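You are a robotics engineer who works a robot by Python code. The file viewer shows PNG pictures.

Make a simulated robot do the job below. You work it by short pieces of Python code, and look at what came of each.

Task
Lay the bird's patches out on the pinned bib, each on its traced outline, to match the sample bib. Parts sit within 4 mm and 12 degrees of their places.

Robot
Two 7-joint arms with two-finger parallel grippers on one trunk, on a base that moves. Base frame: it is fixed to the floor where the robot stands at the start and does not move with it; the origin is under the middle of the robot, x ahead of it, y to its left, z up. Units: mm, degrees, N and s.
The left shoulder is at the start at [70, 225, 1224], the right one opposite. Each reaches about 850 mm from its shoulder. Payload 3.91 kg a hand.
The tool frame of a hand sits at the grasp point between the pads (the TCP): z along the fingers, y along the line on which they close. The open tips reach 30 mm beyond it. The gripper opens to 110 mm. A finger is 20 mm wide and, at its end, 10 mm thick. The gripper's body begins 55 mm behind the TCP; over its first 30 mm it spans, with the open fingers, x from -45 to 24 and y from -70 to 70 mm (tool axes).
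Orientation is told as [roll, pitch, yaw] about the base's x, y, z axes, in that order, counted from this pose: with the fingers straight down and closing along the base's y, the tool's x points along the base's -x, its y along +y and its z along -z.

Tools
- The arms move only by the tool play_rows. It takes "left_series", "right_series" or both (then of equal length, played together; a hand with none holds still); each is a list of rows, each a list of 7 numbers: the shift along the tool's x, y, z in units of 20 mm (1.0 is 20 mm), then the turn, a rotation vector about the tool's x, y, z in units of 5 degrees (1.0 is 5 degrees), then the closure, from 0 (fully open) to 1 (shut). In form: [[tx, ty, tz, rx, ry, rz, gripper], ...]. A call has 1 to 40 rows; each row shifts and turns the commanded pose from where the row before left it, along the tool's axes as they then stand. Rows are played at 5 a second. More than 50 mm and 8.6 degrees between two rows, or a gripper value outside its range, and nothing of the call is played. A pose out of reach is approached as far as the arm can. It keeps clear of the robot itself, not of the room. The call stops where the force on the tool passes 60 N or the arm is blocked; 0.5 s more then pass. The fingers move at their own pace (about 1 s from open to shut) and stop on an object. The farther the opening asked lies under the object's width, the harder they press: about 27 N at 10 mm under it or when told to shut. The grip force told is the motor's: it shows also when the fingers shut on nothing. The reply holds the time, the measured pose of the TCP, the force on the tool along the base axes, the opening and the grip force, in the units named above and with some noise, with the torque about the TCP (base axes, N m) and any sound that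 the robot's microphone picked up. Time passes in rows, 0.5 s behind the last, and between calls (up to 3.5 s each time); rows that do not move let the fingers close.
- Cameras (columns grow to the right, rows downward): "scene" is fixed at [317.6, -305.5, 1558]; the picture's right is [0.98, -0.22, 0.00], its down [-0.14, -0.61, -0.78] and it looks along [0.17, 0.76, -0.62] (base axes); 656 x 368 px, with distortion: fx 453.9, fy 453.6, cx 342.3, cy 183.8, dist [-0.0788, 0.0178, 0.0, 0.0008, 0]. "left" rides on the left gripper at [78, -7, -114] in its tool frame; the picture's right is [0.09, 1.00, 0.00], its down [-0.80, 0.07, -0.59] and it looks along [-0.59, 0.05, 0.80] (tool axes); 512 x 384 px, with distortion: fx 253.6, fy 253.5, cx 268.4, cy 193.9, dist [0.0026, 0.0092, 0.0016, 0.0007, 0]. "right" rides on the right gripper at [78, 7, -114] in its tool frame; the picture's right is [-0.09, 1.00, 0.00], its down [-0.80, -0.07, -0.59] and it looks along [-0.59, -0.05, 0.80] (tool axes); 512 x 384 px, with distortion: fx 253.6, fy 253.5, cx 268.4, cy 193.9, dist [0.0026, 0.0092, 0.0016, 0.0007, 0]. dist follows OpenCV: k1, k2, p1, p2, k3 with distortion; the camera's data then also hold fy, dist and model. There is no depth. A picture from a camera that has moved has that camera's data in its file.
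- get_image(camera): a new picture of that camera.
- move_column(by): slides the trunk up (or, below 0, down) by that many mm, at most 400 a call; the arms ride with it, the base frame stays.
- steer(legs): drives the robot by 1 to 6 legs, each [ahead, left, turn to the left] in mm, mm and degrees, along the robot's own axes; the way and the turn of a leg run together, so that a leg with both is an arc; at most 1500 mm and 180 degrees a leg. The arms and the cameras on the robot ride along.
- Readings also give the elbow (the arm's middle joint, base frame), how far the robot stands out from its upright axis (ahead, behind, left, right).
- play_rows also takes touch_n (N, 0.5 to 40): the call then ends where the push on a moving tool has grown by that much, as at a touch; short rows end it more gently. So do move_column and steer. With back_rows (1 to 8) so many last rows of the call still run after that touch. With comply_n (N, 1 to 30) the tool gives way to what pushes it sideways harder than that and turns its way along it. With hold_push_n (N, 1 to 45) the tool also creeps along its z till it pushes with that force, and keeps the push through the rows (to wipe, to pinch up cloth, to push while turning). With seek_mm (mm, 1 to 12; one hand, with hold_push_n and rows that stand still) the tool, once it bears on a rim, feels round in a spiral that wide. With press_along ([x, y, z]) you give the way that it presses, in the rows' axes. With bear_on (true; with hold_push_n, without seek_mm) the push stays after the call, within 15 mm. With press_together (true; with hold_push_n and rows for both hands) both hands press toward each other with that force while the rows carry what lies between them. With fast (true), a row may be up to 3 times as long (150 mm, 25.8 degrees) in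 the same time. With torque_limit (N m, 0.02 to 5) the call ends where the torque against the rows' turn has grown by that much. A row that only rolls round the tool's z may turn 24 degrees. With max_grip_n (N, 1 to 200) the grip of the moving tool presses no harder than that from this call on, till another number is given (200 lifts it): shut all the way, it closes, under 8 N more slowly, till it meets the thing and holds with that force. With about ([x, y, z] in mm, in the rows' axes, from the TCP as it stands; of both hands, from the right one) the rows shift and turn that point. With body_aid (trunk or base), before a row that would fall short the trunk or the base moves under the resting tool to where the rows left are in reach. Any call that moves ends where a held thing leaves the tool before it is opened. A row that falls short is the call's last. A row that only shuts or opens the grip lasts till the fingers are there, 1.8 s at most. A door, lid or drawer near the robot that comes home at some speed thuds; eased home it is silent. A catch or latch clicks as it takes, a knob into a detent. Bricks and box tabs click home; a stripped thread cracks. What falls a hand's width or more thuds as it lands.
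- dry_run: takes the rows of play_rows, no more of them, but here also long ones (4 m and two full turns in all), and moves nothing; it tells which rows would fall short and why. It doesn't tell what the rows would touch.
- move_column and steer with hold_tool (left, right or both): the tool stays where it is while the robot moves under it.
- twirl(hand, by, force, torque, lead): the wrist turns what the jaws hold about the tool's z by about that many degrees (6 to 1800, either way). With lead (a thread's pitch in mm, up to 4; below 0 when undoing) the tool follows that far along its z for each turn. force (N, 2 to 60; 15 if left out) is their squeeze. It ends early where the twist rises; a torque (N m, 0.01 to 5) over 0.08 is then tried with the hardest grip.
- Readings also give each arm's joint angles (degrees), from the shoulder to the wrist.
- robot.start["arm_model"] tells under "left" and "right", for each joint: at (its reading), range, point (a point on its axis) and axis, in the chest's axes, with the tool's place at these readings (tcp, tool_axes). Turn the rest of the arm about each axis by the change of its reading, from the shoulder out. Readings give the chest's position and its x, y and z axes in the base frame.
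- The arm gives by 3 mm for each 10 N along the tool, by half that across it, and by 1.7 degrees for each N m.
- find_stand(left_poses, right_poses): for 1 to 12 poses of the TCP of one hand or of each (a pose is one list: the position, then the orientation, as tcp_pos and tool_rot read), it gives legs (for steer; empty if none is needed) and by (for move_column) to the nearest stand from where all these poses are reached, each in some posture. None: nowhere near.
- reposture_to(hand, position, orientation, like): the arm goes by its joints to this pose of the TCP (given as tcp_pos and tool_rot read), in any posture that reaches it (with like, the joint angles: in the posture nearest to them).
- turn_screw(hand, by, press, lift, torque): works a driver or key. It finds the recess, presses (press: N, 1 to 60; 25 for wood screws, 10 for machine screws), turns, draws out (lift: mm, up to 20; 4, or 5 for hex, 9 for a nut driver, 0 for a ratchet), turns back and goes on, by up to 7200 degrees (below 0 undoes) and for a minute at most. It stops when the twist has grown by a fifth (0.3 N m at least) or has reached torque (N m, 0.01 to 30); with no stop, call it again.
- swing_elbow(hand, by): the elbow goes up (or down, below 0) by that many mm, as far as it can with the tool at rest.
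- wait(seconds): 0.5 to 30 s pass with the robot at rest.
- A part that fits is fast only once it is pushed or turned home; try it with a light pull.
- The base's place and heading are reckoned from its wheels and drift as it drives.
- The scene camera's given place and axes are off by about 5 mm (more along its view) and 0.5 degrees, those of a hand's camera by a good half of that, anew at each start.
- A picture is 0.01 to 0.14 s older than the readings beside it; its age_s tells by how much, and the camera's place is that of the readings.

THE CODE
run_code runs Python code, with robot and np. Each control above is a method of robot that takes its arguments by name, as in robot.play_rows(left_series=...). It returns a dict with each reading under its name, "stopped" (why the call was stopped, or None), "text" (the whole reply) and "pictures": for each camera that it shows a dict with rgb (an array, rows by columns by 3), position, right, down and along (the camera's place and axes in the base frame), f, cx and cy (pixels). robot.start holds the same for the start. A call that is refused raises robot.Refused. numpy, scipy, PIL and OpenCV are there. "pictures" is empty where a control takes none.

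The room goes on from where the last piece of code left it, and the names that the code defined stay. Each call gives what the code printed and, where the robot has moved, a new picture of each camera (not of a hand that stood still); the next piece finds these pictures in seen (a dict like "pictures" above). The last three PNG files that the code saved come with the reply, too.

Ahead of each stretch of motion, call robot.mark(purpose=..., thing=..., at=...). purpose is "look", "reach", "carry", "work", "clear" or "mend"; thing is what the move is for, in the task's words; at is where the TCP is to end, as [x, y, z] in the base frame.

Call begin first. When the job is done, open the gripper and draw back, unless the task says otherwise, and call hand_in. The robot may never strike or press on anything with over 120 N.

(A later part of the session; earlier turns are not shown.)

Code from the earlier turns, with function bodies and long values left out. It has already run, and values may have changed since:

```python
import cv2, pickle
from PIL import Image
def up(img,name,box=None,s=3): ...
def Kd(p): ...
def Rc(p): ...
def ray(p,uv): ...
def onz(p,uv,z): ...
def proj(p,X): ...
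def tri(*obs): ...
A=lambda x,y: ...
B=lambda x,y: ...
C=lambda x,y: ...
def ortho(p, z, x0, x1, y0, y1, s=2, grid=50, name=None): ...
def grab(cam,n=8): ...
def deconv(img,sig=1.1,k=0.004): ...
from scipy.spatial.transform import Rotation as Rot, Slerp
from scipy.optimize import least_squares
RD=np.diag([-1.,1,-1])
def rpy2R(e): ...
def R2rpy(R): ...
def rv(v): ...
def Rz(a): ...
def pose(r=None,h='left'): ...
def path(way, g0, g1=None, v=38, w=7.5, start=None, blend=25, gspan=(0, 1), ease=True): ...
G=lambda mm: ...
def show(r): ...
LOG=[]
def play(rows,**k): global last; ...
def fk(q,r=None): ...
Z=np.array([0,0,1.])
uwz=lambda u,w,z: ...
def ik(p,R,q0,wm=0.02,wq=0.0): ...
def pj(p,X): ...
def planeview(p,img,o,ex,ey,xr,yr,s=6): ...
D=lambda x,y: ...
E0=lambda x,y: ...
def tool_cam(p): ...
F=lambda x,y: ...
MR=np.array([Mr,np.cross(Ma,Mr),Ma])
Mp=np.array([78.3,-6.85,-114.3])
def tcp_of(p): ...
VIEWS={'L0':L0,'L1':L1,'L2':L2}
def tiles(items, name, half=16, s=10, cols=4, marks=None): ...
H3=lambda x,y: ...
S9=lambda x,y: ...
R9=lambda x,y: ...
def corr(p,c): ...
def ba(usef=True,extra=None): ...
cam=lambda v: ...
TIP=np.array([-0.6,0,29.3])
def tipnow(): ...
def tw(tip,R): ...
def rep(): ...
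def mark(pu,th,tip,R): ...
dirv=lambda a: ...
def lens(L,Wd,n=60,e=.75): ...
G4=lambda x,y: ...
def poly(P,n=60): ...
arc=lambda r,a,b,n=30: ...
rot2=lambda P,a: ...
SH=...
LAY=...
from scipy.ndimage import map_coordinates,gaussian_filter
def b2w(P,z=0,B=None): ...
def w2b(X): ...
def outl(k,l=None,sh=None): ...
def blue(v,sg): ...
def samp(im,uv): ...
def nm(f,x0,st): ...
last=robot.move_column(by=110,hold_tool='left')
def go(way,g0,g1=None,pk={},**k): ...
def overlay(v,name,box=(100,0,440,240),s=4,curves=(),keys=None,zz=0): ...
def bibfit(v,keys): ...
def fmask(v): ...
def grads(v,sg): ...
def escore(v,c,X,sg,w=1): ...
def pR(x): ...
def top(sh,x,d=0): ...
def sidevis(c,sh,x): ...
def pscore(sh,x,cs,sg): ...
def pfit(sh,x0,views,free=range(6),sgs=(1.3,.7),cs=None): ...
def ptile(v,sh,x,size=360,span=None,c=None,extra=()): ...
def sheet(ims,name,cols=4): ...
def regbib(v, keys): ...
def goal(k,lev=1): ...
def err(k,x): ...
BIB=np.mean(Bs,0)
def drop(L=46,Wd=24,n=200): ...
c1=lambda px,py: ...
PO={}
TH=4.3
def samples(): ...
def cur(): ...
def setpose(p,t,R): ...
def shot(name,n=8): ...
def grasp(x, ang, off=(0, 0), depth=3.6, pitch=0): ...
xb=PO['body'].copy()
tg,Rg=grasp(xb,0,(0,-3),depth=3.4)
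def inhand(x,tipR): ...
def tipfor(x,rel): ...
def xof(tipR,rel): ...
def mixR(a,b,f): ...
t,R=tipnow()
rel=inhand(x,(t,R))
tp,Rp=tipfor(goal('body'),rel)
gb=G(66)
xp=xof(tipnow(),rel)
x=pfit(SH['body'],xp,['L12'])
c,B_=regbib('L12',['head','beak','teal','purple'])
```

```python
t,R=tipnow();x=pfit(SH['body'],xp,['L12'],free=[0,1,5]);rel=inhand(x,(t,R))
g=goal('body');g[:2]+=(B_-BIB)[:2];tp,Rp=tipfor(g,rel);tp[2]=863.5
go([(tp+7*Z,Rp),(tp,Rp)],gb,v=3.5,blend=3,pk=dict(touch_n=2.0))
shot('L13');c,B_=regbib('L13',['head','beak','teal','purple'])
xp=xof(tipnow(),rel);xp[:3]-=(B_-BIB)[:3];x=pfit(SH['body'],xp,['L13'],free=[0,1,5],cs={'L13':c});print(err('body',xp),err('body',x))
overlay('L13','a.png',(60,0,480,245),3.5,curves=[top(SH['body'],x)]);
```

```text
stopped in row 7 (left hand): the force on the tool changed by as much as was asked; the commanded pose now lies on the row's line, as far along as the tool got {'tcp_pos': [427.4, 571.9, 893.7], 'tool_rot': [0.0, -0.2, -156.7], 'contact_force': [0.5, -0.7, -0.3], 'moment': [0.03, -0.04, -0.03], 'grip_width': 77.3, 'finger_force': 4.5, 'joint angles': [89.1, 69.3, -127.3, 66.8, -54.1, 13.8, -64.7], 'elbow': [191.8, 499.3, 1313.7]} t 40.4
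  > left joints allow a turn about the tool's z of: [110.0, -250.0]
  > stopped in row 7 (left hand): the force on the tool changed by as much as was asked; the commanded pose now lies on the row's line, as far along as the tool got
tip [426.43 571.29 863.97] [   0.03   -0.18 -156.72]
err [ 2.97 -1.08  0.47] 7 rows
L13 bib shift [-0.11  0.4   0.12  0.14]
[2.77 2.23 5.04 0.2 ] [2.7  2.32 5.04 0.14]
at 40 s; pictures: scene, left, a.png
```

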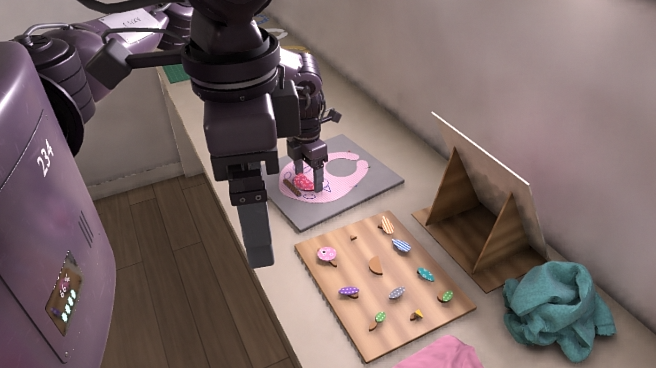

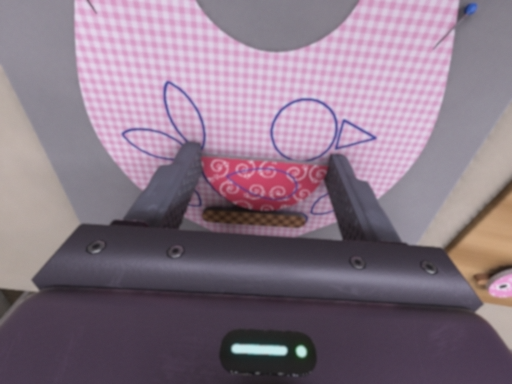

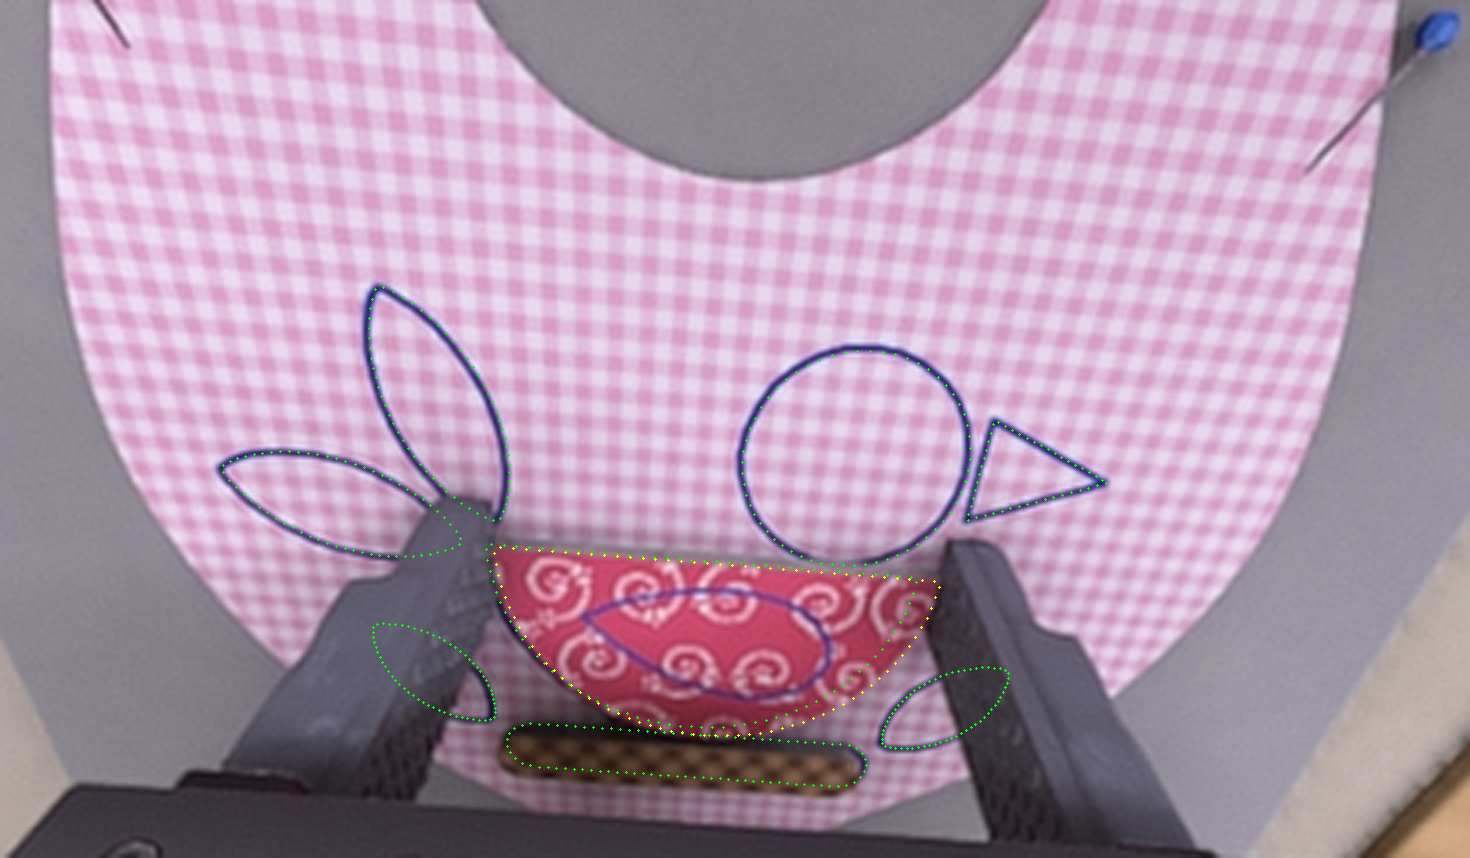

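```python
CMD=cur()
def cmdtip(): return CMD[0]+CMD[1]@TIP,CMD[1]
def go(way,g0,g1=None,pk={},tail=[],**k):
    global CMD
    rows,ps=path([tw(*w) for w in way],g0,g1,start=CMD,**k)
    for w,v in tail:
        r2,ps=path([tw(*w)],g0 if g1 is None else g1,start=ps[-1],v=v,ease=False);rows+=r2
    d=robot.dry_run(left_series=rows)['text']
    if 'every row' not in d: raise RuntimeError(d)
    play(rows,**pk);CMD=ps[-1];t,R=rep();print('off command',(t-cmdtip()[0]).round(2),np.degrees(Rot.from_matrix(R@CMD[1].T).as_rotvec()).round(2),len(rows),'rows')
    if last['stopped']:CMD=(np.r_[CMD[0][:2],cur()[0][2]],CMD[1])
bx,by=dirv(BIB[3]),dirv(BIB[3]+90)
t,R=cmdtip();d=-2.6*bx-2.3*by
go([(t+.3*d+1.0*Z,R),(t+d+.4*Z,R)],gb,v=1.6,blend=1)
def check(k,v,keys,rel,sh=None):
    shot(v);c,B=regbib(v,keys);sh=SH[LAY[k][0]] if sh is None else sh
    xp=xof(tipnow(),rel);xp[:3]-=(B-BIB)[:3];x=pfit(sh,xp,[v],free=[0,1,5],cs={v:c});print('predicted',err(k,xp),'seen',err(k,x));return x,c
x,c=check('body','L14',['head','beak','teal','purple'],rel)
```

```text
None {'tcp_pos': [424.4, 572.8, 893.8], 'tool_rot': [0.1, -0.2, -156.7], 'contact_force': [0.2, -0.4, 0.3], 'moment': [-0.01, 0.01, -0.01], 'grip_width': 77.3, 'finger_force': 4.9, 'joint angles': [86.1, 70.6, -122.4, 66.8, -55.6, 12.2, -66.4], 'elbow': [187.3, 501.3, 1313.0]} t 41.4
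  > left joints allow a turn about the tool's z of: [110.0, -250.0]
tip [423.87 572.54 864.61] [   0.1    -0.21 -156.68]
off command [ 0.58 -0.24  0.24] [-0.08  0.    0.04] 5 rows
L14 bib shift [0.77 0.24 0.77 0.15]
predicted [ 0.12 -0.37  5.03  0.24] seen [ 0.09 -0.36  5.03  0.03]
at 41 s; pictures: scene, left
```

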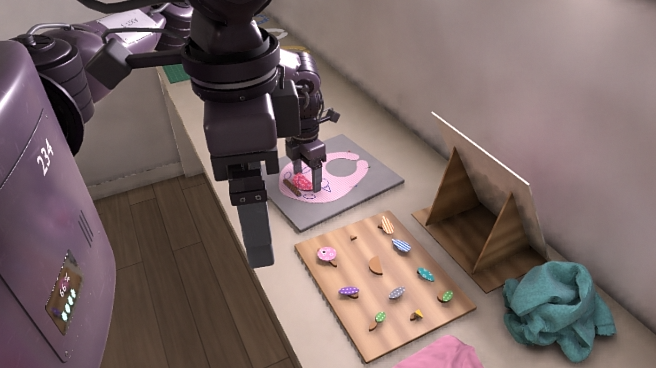

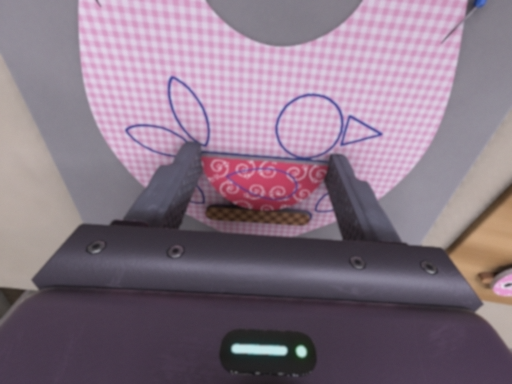

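```python
# wing outline in the body's frame
xb3=pfit(SH['body'],xb,['L3'],free=[0,1,5]);xb10=pfit(SH['body'],xb,['L10'],free=[0,1,5]);xb11=pfit(SH['body'],xb,['L11'],free=[0,1,5])
def dropn(L,Wd,e,n=200):
    t=np.linspace(0,2*np.pi,n,endpoint=False);y=np.sin(t)*np.abs(np.cos(t/2))**e;return poly(np.c_[np.cos(t)*L/2,y/y.max()*Wd/2],70)
def bl2(v,sg):
    a=VIEWS[v]['dc'].astype('f4');return gaussian_filter(np.clip((a[...,2]-.55*a[...,0]-.45*a[...,1])/(a.sum(2)/3+20),0,1),sg)
w=np.array([0,-17.5,-8,46,24,.7])
for sg in(2,.8):
    bb={v:(bl2(v,sg),cam(v),x_) for v,x_ in(('L3',xb3),('L10',xb10),('L11',xb11))}
    w=nm(lambda w:-sum(samp(b,pj(c,top(rot2(dropn(*w[3:]),w[2])+w[:2],x_))).sum() for b,c,x_ in bb.values()),w,[1,1,2,1,1,.1])
print('wing outline',w.round(2));LAY['wing']=('wing',*w[:3]);SH['wing']=dropn(*w[3:])
# beak corners
bk=[tri((cam('L10'),H3(*a)),(cam('S0'),S9(*b)),(cam('L1'),pj(cam('L1'),np.r_[c1(*c_),870.5]))) for a,b,c_ in[((1311,255),(988,967),(1275,492)),((1389,238),(1028,935),(1345,484)),((1381,337),(1064,1015),(1392,541))]]
print(bk);bk=np.array([b[0] for b in bk]);print([np.linalg.norm(bk[i]-bk[i-1]).round(1) for i in range(3)])
def xfrom(cn,ex,n):
    n=n/np.linalg.norm(n)*np.sign(n[2]);ex=ex-n*(ex@n);ex/=np.linalg.norm(ex);return xof((cn,np.eye(3)),(np.zeros(3),np.c_[ex,np.cross(n,ex),n]))
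PO['beak']=pfit(SH['beak'],xfrom(bk.mean(0),bk[2]-bk.mean(0),np.cross(bk[1]-bk[0],bk[2]-bk[0])),['L10','L11','L1','S0'])
def multi(sh,x0,views,tilts):
    cs={v:cam(v) for v in views};R_=[]
    for tl in tilts:
        x=np.array(x0,float);x[3:5]=tl;x=pfit(sh,x,views,sgs=(2,1.2,.7));R_.append((pscore(sh,x,cs,.7),x))
    for s,x in R_:print('   ',round(s),x.round(1))
    return max(R_,key=lambda a:a[0])[1]
PO['wing']=pfit(SH['wing'],PO['wing'],['L0','L1','L4','L10','L11','S0'])
PO['teal']=multi(SH['tail'],[603,230,868,0,0,-50],['L0','L1','L3','L10','L11','S0'],[(20,15),(25,5)])
PO['leaf1']=multi(SH['leaf'],[489,152,868,0,0,50],['L1','L3','L10','L11','S0','R0'],[(20,10),(0,25),(20,-10)])
PO['leaf2']=multi(SH['leaf'],[624,164,868,0,0,35],['L1','S0','R0'],[(0,0),(20,15),(10,30)])
for k in PO:print(k,PO[k].round(1))
sheet([ptile(v,SH[s],PO[k],280) for k,s,vs in[('beak','beak',('L1','L10','L11','S0','R0')),('teal','tail',('L0','L1','L10','L11','S0')),('leaf1','leaf',('L1','L3','L11','S0','R0')),('leaf2','leaf',('L1','S0','R0')),('wing','wing',('L4','L11'))] for v in vs],'a.png',5)
```

```text
wing outline [ -0.79 -16.02  -7.76  45.51  22.9    0.75]
[(array([560.5, 149.9, 861.7]), [2.5, 5.9, 3.6]), (array([563.9, 144.8, 874.9]), [5.8, 4.2, 2.0]), (array([553.5, 131.4, 872.6]), [6.3, 8.4, 2.5])]
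[np.float64(22.6), np.float64(14.6), np.float64(17.1)]
    1812 [603.9 226.5 868.5  17.5  -0.6 -53.8]
    1812 [603.9 226.5 868.5  17.5  -0.6 -53.8]
    2110 [489.8 150.7 866.1  -1.9  24.6  40. ]
    2110 [489.8 150.7 866.1  -1.9  24.5  40. ]
    2110 [489.8 150.7 866.1  -1.9  24.5  40. ]
    1177 [623.4 165.1 871.4  -2.7   3.   34.6]
    1177 [623.4 165.1 871.4  -2.7   3.   34.6]
    1177 [623.4 165.1 871.4  -2.7   3.   34.6]
body [531.7 269.3 870.    0.4   0.7 -95.2]
head [424.4 321.7 870.4  -0.3  -0.4 105. ]
wing [569.7 375.1 870.8  18.8  -5.3 -82.7]
purple [446.4 220.1 870.3  -1.6  -0.1  -7.7]
beak [ 558.2  142.9  868.9  -37.4  -55.1 -126.9]
teal [603.9 226.5 868.5  17.5  -0.6 -53.8]
leaf1 [489.8 150.7 866.1  -1.9  24.5  40. ]
leaf2 [623.4 165.1 871.4  -2.7   3.   34.6]
at 41 s; pictures: a.png
```

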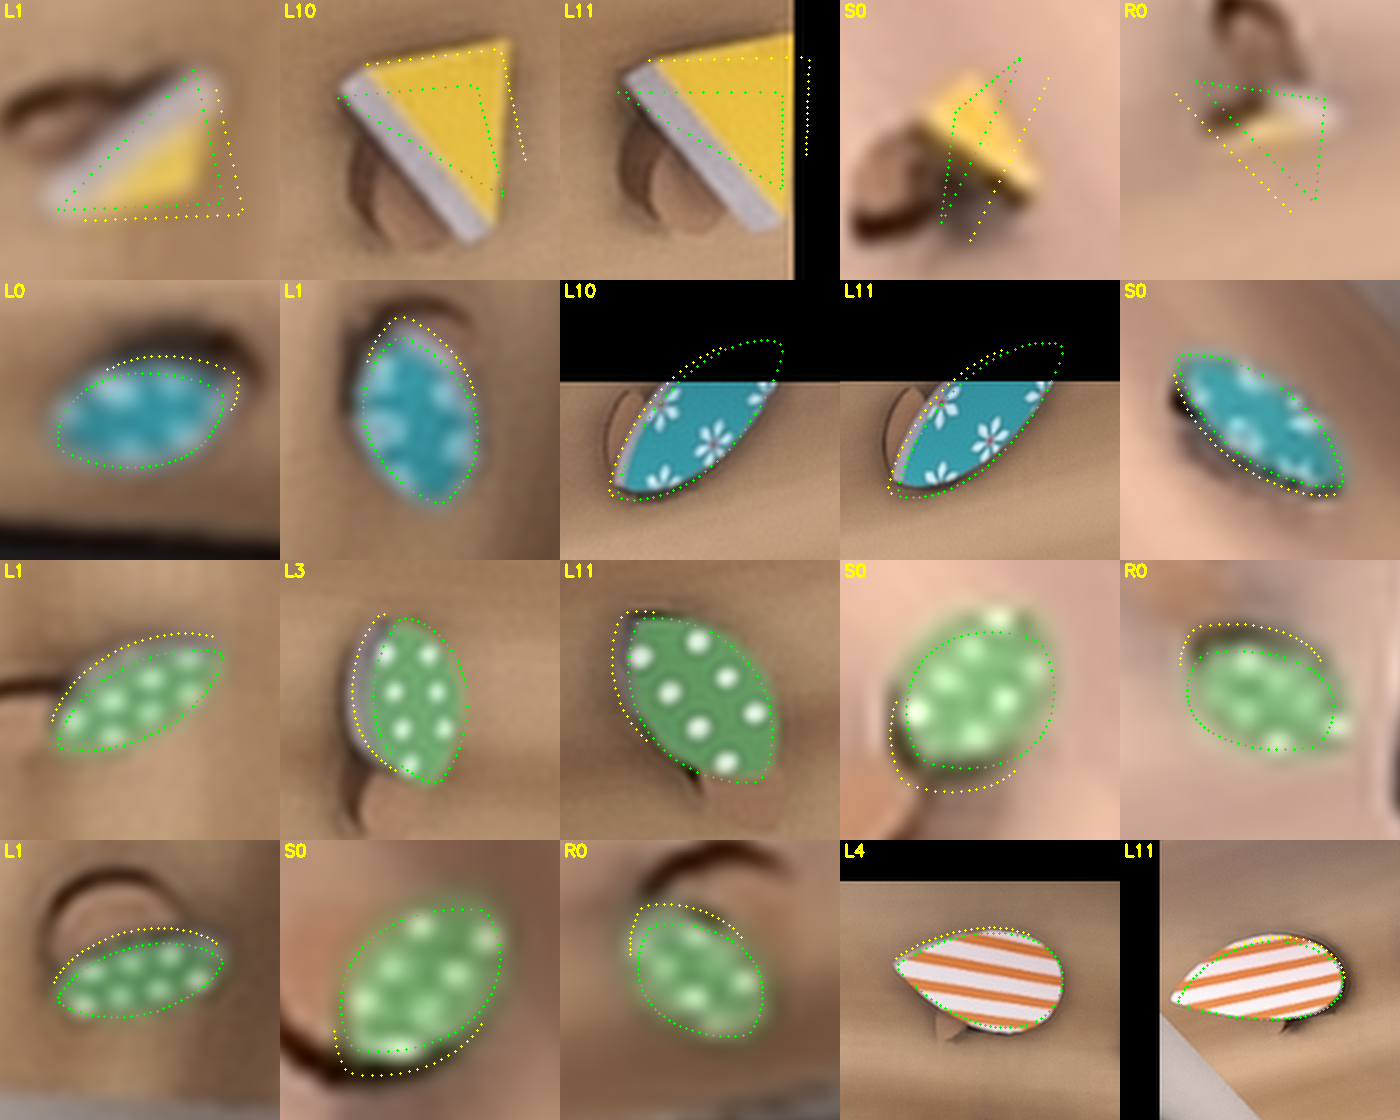

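```python
bk=[tri((cam('L10'),H3(*a)),(cam('S0'),S9(*b)),(cam('L1'),pj(cam('L1'),np.r_[c1(*c_),870.5]))) for a,b,c_ in[((1311,255),(1028,935),(1275,492)),((1389,238),(1064,1015),(1345,484)),((1381,337),(988,967),(1392,541))]]
print(bk);bk=np.array([b[0] for b in bk]);print([np.linalg.norm(bk[i]-bk[i-1]).round(1) for i in range(3)])
PO['beak']=xfrom(bk.mean(0),bk[2]-bk.mean(0),np.cross(bk[1]-bk[0],bk[2]-bk[0]));print(PO['beak'].round(1))
LAB={}
def labim(v):
    if v not in LAB:
        a=VIEWS[v].get('dc',VIEWS[v]['rgb']);LAB[v]=(cv2.cvtColor(a.astype('f4')/255,cv2.COLOR_RGB2Lab),fmask(v),a.astype('f4'))
    return LAB[v]
def texfit(sh,x0,views,ch=0,inset=1.2,blur=.7):
    # plane tilt from the agreement of the printed pattern between views; each view may shift a little
    lo,hi=sh.min(0),sh.max(0);gx,gy=np.meshgrid(np.arange(lo[0],hi[0],.4),np.arange(lo[1],hi[1],.4));P=np.c_[gx.ravel(),gy.ravel()]
    ins=np.array([cv2.pointPolygonTest(sh.astype('f4'),(float(a),float(b)),True)>inset for a,b in P]);cs=[cam(v) for v in views];x0=np.array(x0,float)
    ms=[ins&(samp(labim(v)[1],pj(c,top(P,x0)))>.99) for v,c in zip(views,cs)]
    def f(y):
        x=x0.copy();x[2:5]+=y[:3];T=[]
        for i,(v,c) in enumerate(zip(views,cs)):
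            uv=pj(c,top(P+y[3+2*i:5+2*i],x));T.append(gaussian_filter(map_coordinates(labim(v)[2][...,ch],[uv[:,1],uv[:,0]],order=1,mode='nearest').reshape(gx.shape),blur/.4).ravel())
        r=[]
        for i in range(len(T)):
            for j in range(i):
                m=ms[i]&ms[j];a,b=T[i][m],T[j][m];r.append(((a-a.mean())/a.std()-(b-b.mean())/b.std())*.25)
        return np.r_[np.concatenate(r),y[3:]/.5]
    s=least_squares(f,np.zeros(3+2*len(views)),diff_step=None,x_scale=np.r_[1,5,5,np.ones(2*len(views))],jac=lambda y:np.array([(f(y+d)-f(y-d))/.1 for d in np.eye(len(y))*.05]).T)
    x=x0.copy();x[2:5]+=s.x[:3];print('  cost',round(s.cost,1),'sd',np.sqrt(np.diag(np.linalg.inv(s.jac.T@s.jac)))[:3].round(2),s.x[3:].round(1));return x
TX={}
for k,s,vs,ch in[('wing','wing',['L1','L3','L4','L10','L11'],2),('teal','tail',['L1','L3','L10','L11','S0'],0),('leaf1','leaf',['L1','L3','L4','L10','L11','S0'],2),('leaf2','leaf',['L1','S0','R0'],2)]:
    TX[k]=texfit(SH[s],PO[k],vs,ch,blur=.7 if k=='wing' else 1.);print(k,TX[k].round(1),'lowest',top(SH[s],TX[k],TH)[:,2].min().round(1))
def flat(v,x,half=(28,18),s=6,sh=None):
    R=pR(x);im=planeview(cam(v),VIEWS[v].get('dc',VIEWS[v]['rgb']),x[:3],R[:,0],R[:,1],(-half[0],half[0]),(-half[1],half[1]),s).copy()
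    if sh is not None:
        for a,b in sh:cv2.circle(im,(int(round((a+half[0])*s)),int(round((half[1]-b)*s))),1,(0,255,0),-1)
    cv2.putText(im,v,(4,16),0,.55,(255,255,0),2);return im
TX['beak']=PO['beak']
sheet([flat(v,TX[k],sh=SH[s]) for k,s,vs in[('wing','wing',('L1','L4','L10','L11')),('beak','beak',('L1','L10','L11','S0')),('teal','tail',('L1','L3','L11','S0')),('leaf1','leaf',('L1','L3','L11','S0')),('leaf2','leaf',('L1','S0','R0'))] for v in vs],'a.png',4)
sheet([flat(v,x_,(42,42),8,rot2(SH['wing'],w[2])+w[:2]) for v,x_ in(('L3',xb3),('L11',xb11))],'b.png',2)
```

```text
[(array([563.4, 152.3, 866.5]), [0.8, 0.3, 0.8]), (array([565.8, 134.6, 862.8]), [1.1, 0.8, 0.3]), (array([549.3, 138.7, 879.1]), [0.7, 0.8, 0.4])]
[np.float64(23.3), np.float64(18.2), np.float64(23.6)]
[ 559.5  141.9  869.5    3.5   44.  -168.6]
  cost 12.0 sd [0.86 0.44 0.95] [ 0.3  0.1  0.  -0.7 -0.  -0.4 -0.   0.5 -0.2  1. ]
wing [569.7 375.1 870.   19.9   4.6 -82.7] lowest 858.1
  cost 71.4 sd [0.35 0.86 1.21] [ 0.1 -0.6 -0.7 -0.5  0.6  0.4  0.7  1.1 -0.5  0.1]
teal [603.9 226.5 868.1  15.4   1.1 -53.8] lowest 859.4
  cost 145.9 sd [0.22 0.52 0.45] [-0.6  0.1  0.2  0.9 -0.4 -0.1  0.1 -1.   0.5 -1.3  0.3  0.4]
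leaf1 [489.8 150.7 867.4   0.4  22.   40. ] lowest 859.1
  cost 59.2 sd [0.39 2.06 1.59] [ 1.9  0.1  1.3 -1.9 -0.6 -0.6]
leaf2 [623.4 165.1 872.8  -2.3  -4.3  34.6] lowest 867.7
at 41 s; pictures: a.png, b.png
```

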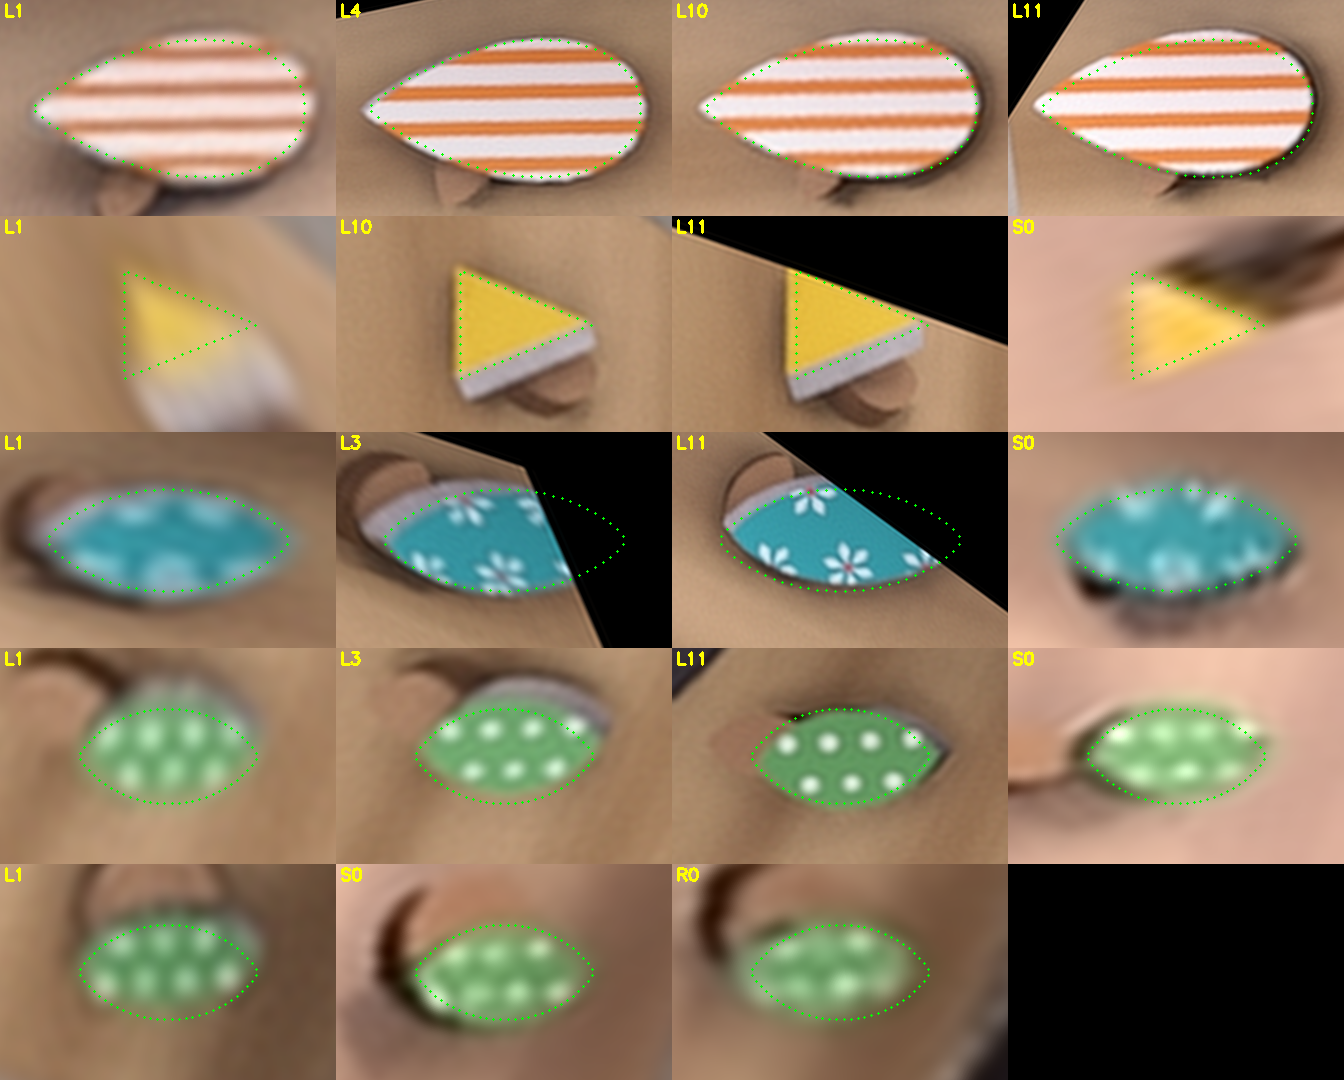

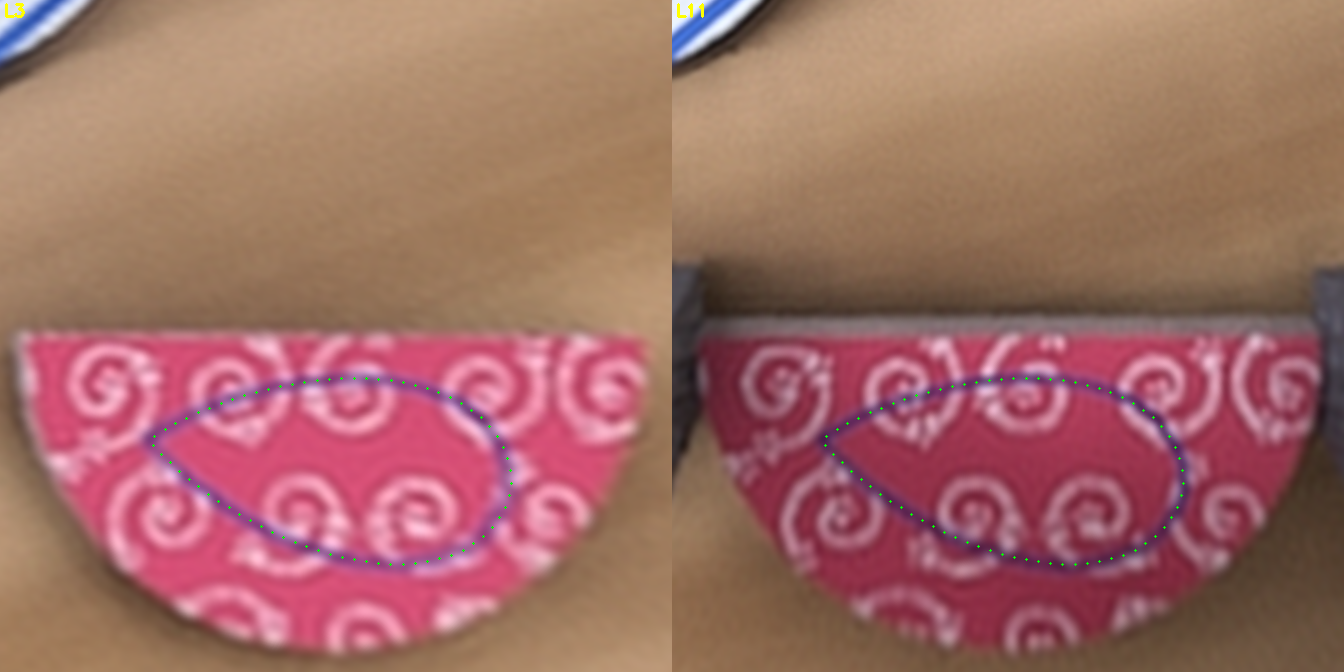

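```python
SH['wing']=dropn(46,24,.75);LAY['wing']=('wing',-.8,-16,-7.8)
PO['wing']=np.array([569.9,375.1,870.2,19.9,4.6,-81.8]);PO['teal']=np.array([604,226.5,867.6,16,1,-53]);PO['leaf1']=np.array([489.8,150.9,866.8,0,22.5,42]);PO['leaf2']=np.array([623.6,164.6,870.3,0,0,37]);PO['purple'][2:5]=[870.3,0,0];PO['head'][2:]=[870.3,0,0,102]
def grip(mm,**k): play([[0,0,0,0,0,0,G(mm)]],**k)
def travel(tg,Rg,g0,g1=None,h=30,lift=25,cruise=55,v=38):
    t,R=cmdtip();n=-Rg[:,2];hv=tg+h*n;z=max(t[2],tg[2])+cruise
    a=t*.8+hv*.2;a[2]=z;b=t*.12+(tg+(h+15)*n)*.88;b[2]=max(z-3,hv[2]+15)
    go([(t+lift*Z,R),(a,mixR(R,Rg,.2)),(b,mixR(R,Rg,.92)),(hv+4*n,Rg)],g0,g1,gspan=(.25,.8),tail=[((hv,Rg),2.)],v=v)
t,R=cmdtip();mark('clear','body patch',t+25*Z,R);grip(87)
tg,Rg=grasp(PO['wing'],90,(4,0),3.4);mark('reach','wing patch',tg,Rg)
travel(tg,Rg,G(87),G(37))
shot('L15');x=pfit(SH['wing'],PO['wing'],['L15'],free=[0,1,5]);print(x.round(1))
print(texfit(SH['wing'],x,['L1','L4','L10','L11','L15'],2).round(1))
overlay('L15','a.png',(60,0,480,245),3.5,curves=[top(SH['wing'],x)],keys=[]);
```

```text
None {'tcp_pos': [424.3, 573.3, 893.7], 'tool_rot': [0.0, -0.3, -156.7], 'contact_force': [1.1, -0.7, 1.4], 'mean force': [0.04, -0.53, 0.88], 'moment': [0.04, 0.04, 0.03], 'grip_width': 87.4, 'finger_force': 0.0, 'joint angles': [86.1, 70.5, -122.5, 66.6, -55.7, 12.3, -66.4], 'elbow': [187.3, 501.3, 1313.0]} t 42.2
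  > left joints allow a turn about the tool's z of: [110.0, -250.0]
None {'tcp_pos': [574.0, 350.5, 923.0], 'tool_rot': [-1.6, 20.1, -82.1], 'contact_force': [0.2, -0.4, 0.6], 'moment': [-0.01, -0.03, 0.01], 'grip_width': 45.0, 'finger_force': 0.0, 'joint angles': [83.2, 27.2, -114.0, 50.9, -77.4, -3.9, 34.9], 'elbow': [343.4, 345.6, 1290.7]} t 45.9
  > left joints allow a turn about the tool's z of: [220.0, -140.0]
tip [572.62 361.38 894.46] [ -1.58  20.07 -82.05]
off command [ 0.12 -0.96  0.73] [-0.25 -0.23 -0.  ] 16 rows
[563.7 374.6 870.2  19.9   4.6 -57.3]
  cost 976.1 sd [0.54 0.7  1.01] [-2.5 -2.9 -1.8 -2.5 -1.1 -1.9 -0.6 -1.6  5.6  8. ]
[563.7 374.6 872.5  22.6   0.8 -57.3]
at 46 s; pictures: scene, left, a.png
```

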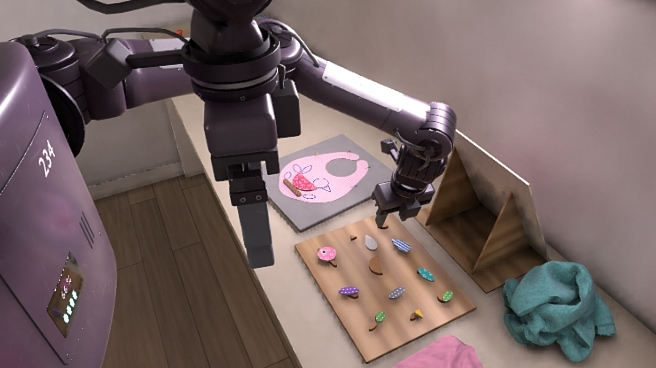

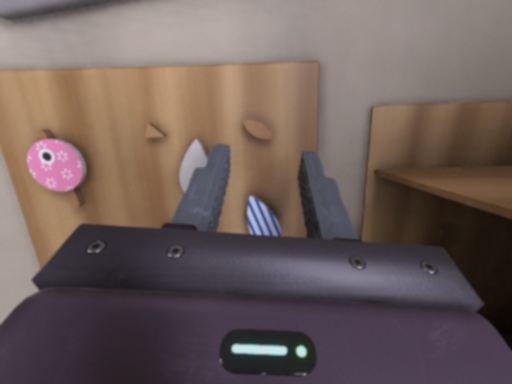

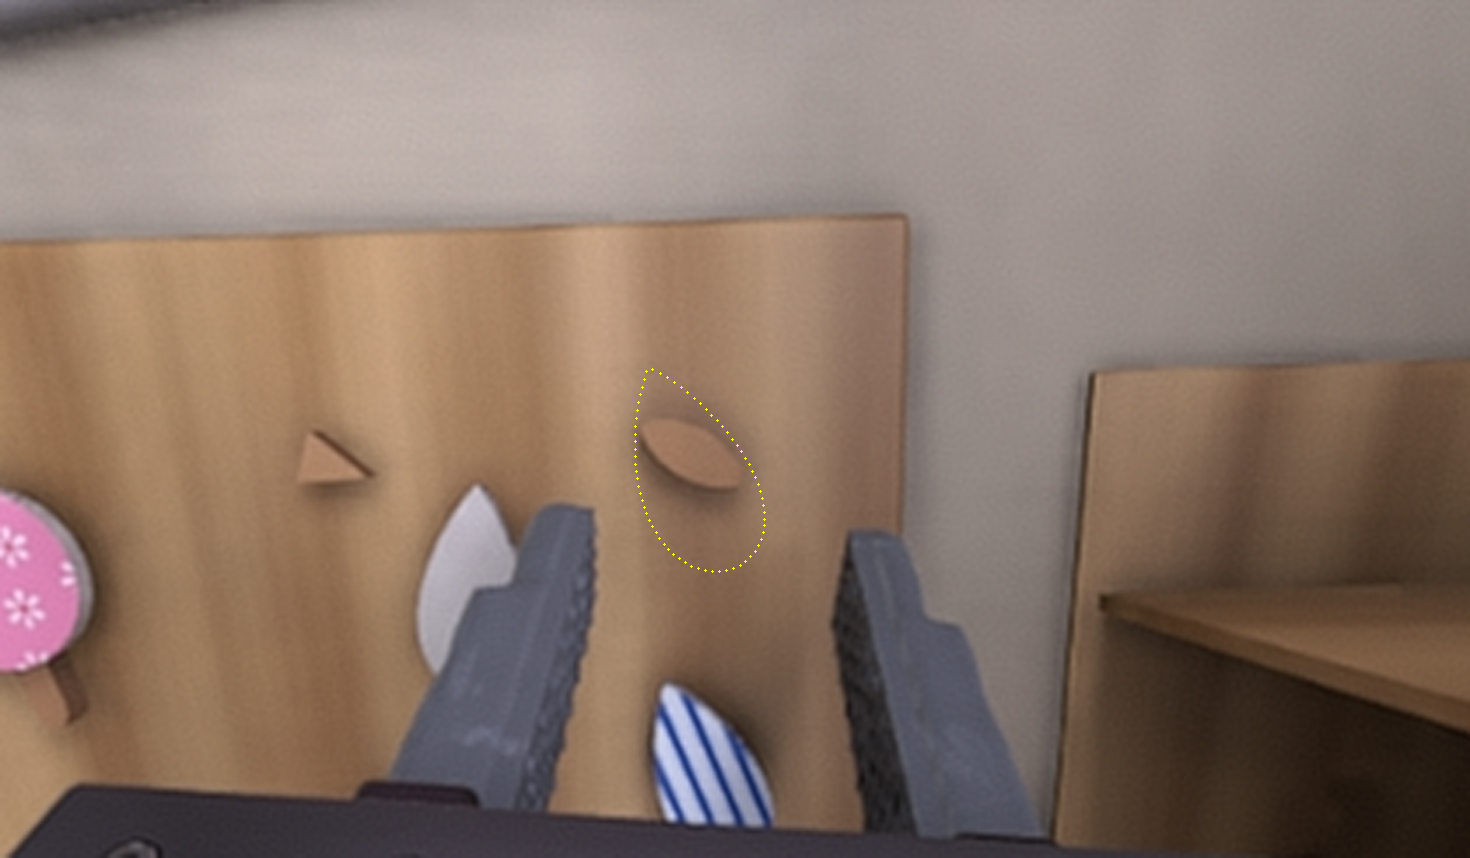

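```python
print(LOG[-2]['chest position'],last['chest position'])
for k_ in('S2','R2'):VIEWS[k_]=grab('scene' if k_[0]=='S' else 'right',6)
I35=lambda x,y:(60+(x+.5)/3.5-.5,(y+.5)/3.5-.5)
c15=cam('L15');tipw=onz(c15,I35(477,484),862.4)[0];print(tipw,onz(cam('S2'),(371,242),862.4))
best=[]
for a in(-75,-85,-95):
    x=pfit(SH['wing'],[*(tipw+23*dirv(a)),0,0,a],['L15','S2'],free=[0,1,5]);best.append((pscore(SH['wing'],x,{v:cam(v) for v in('L15','S2')},.7),x));print(best[-1])
xw=max(best,key=lambda a:a[0])[1]
sheet([ptile(v,SH['wing'],xw,450) for v in('L15','S2','R2')],'a.png',3)
shp={'head':'head','purple':'tail','teal':'tail','leaf1':'leaf','leaf2':'leaf','beak':'beak'}
overlay('S2','b.png',(265,130,480,340),6,curves=[top(SH[s][::2],PO[k]) for k,s in shp.items()],zz=TH,keys=['body','branch'])
m0=np.array([382.7,410.7,862.]);md=dirv(23.7)
cv_=[m0+np.arange(0,300,4)[:,None]*md+dz*Z for dz in(0,-10)]
ims=[overlay('L15',None,(0,0,160,80),8,curves=cv_,keys=[]),overlay('L4',None,(20,60,180,140),8,curves=cv_,keys=[])]
Image.fromarray(np.vstack(ims)).save('c.png')
```

```text
[3.9, 2.2, 1331.2] [4.3, 1.2, 1329.9]
[519.68427415 361.94822803 862.4       ] [[524.07285001 339.47773851 862.4       ]]
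(np.float64(431.39579899753943), array([522.31525627, 339.96853255, 862.4       ,   0.        ,   0.        , -84.07970937]))
(np.float64(431.3960693328052), array([522.31544488, 339.96835618, 862.4       ,   0.        ,   0.        , -84.08128261]))
(np.float64(431.39617938448833), array([522.31541955, 339.96846405, 862.4       ,   0.        ,   0.        , -84.08117784]))
at 46 s; pictures: a.png, b.png, c.png
```

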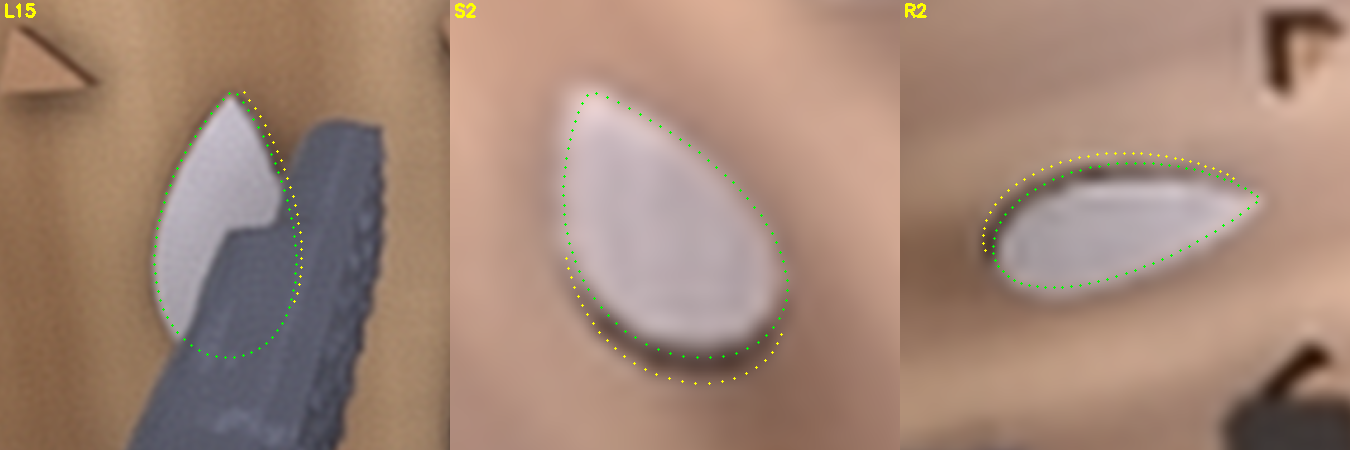

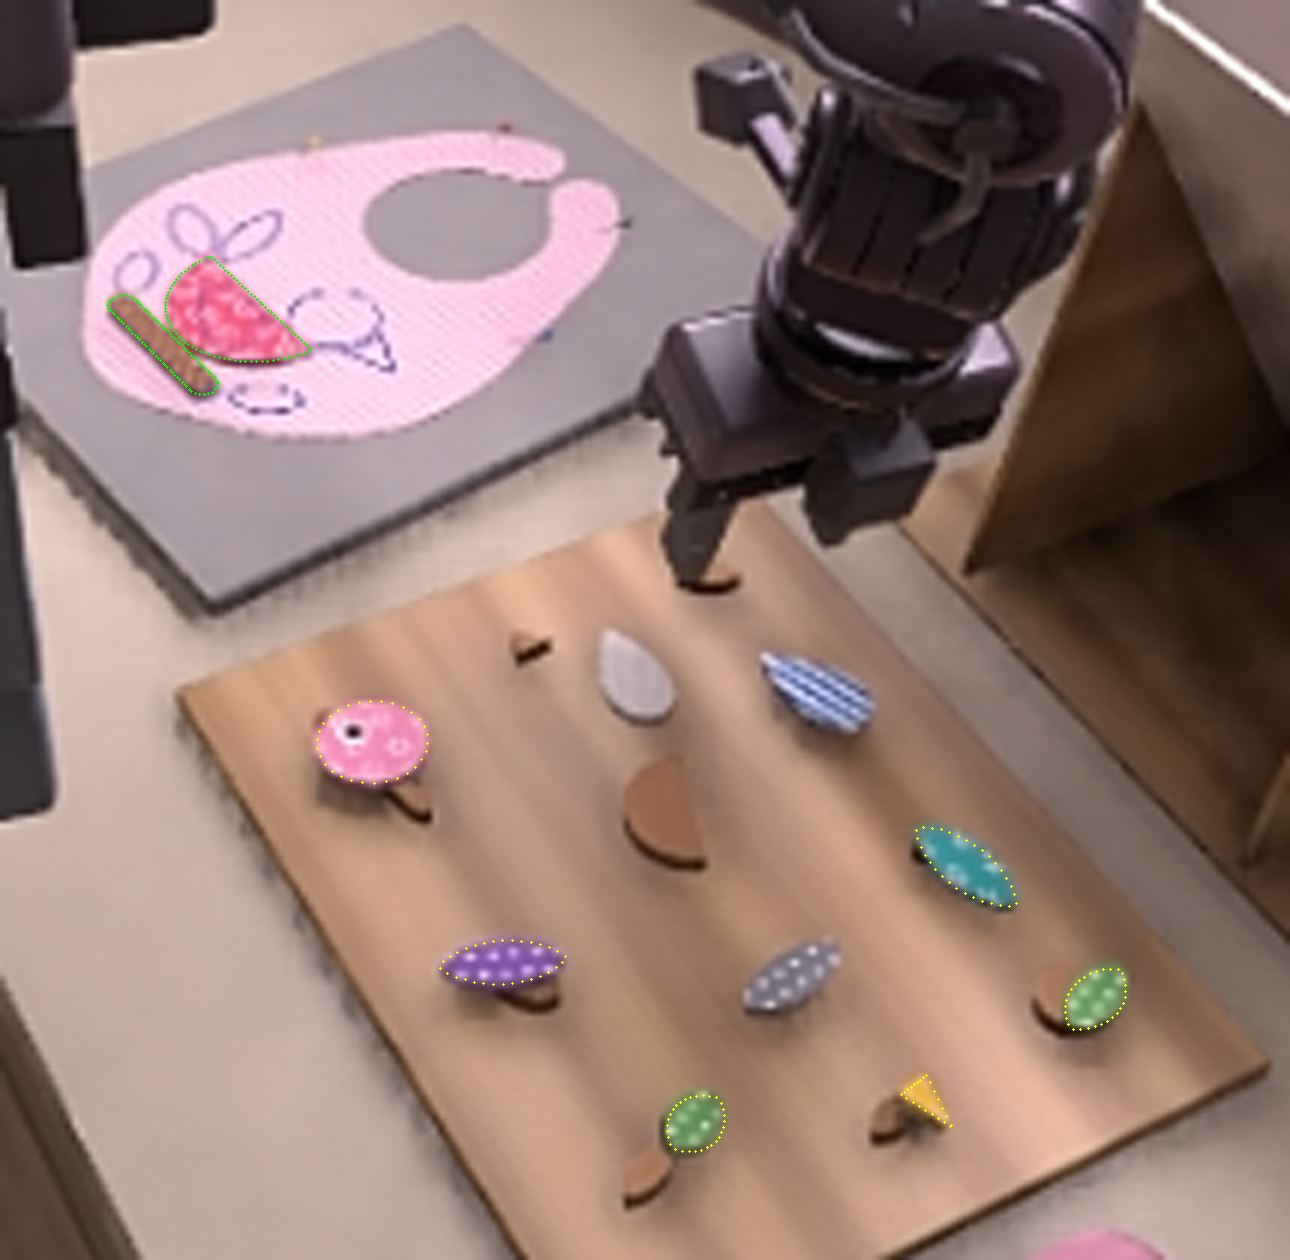

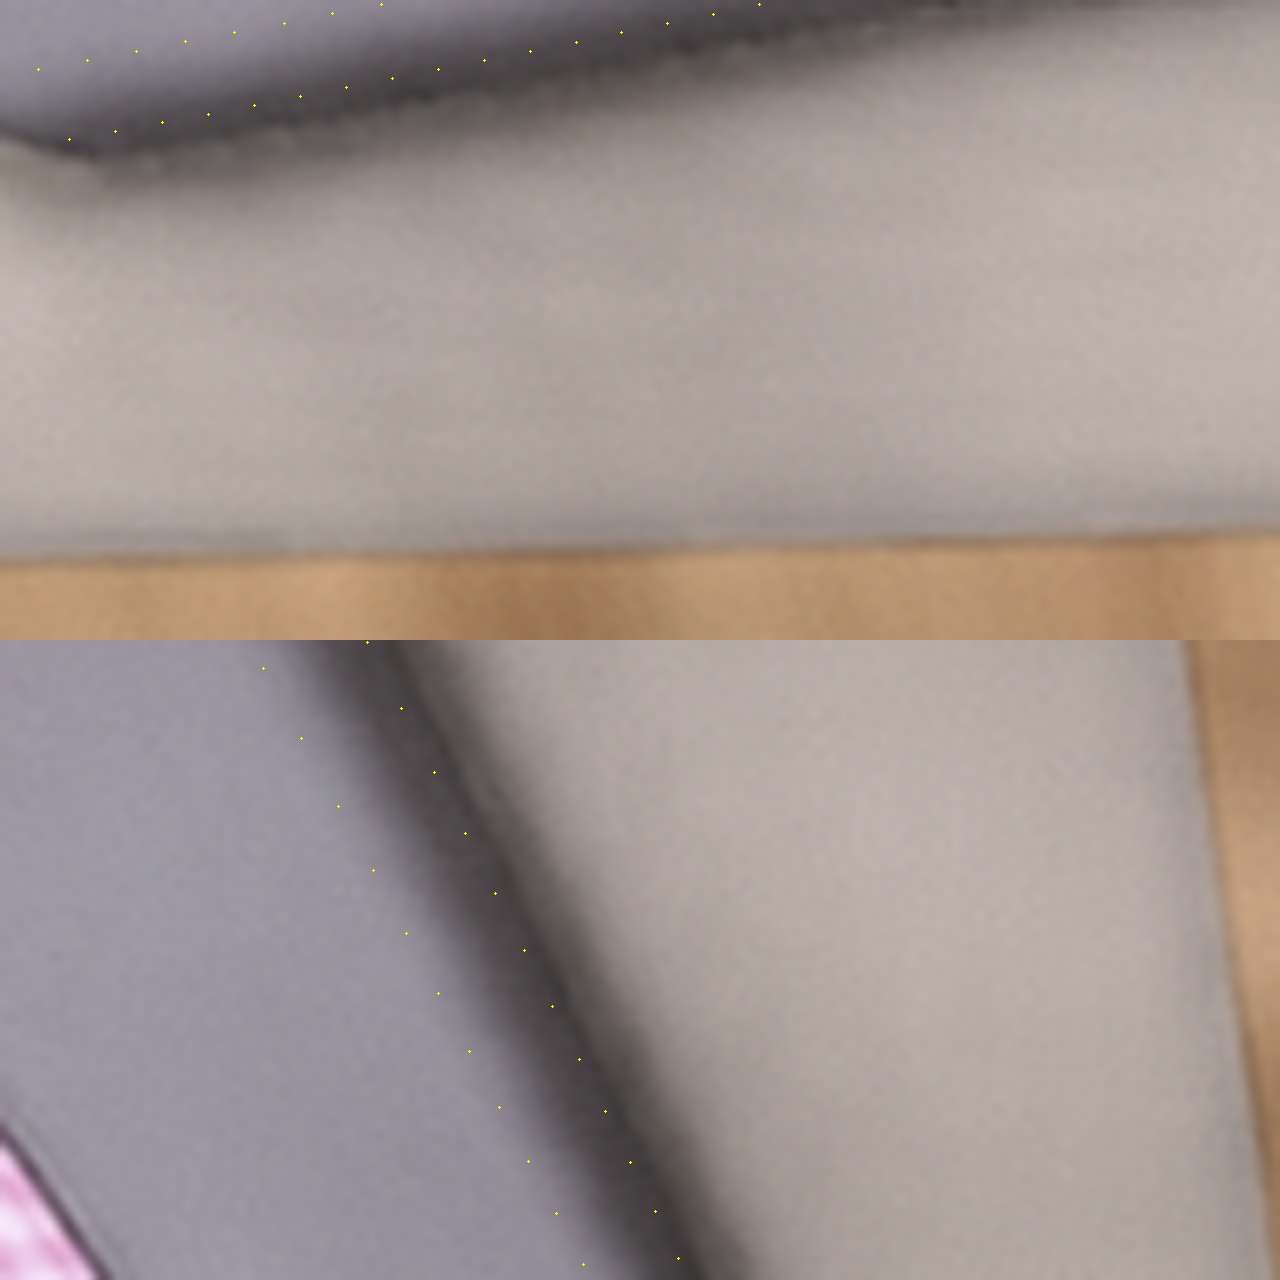

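```python
tg,Rg=grasp(xw,90,(7.5,0),4.0);t,R=cmdtip()
mark('mend','wing patch',tg,Rg)
go([(tg+30*Z,Rg),(tg+19*Z,Rg)],G(37),v=22,w=6,tail=[((tg+15*Z,Rg),2.)],pk=dict(max_grip_n=10))
shot('L16');x=pfit(SH['wing'],xw,['L16'],free=[0,1,5]);print(x.round(1),pfit(SH['wing'],xw,['L15','L16','S2']).round(1))
overlay('L16','a.png',(60,0,480,245),3.5,curves=[top(SH['wing'],x)]+cv_,keys=[]);
```

```text
None {'tcp_pos': [521.2, 332.8, 903.2], 'tool_rot': [0.4, -0.4, -84.3], 'contact_force': [-0.4, 0.4, -0.1], 'moment': [0.0, -0.01, -0.03], 'grip_width': 36.7, 'finger_force': 0.1, 'joint angles': [80.1, 48.8, -106.0, 75.7, -65.0, -0.6, 33.4], 'elbow': [278.7, 438.8, 1290.7]} t 48.0
  > left joints allow a turn about the tool's z of: [220.0, -150.0]
tip [522.23 332.53 873.94] [  0.39  -0.46 -84.34]
off command [-0.86  0.03  0.54] [-0.42 -0.43 -0.26] 8 rows
[521.8 338.8 862.4   0.    0.  -84.1] [521.9 339.2 863.1  -1.3   2.  -84.2]
at 48 s; pictures: scene, left, a.png
```

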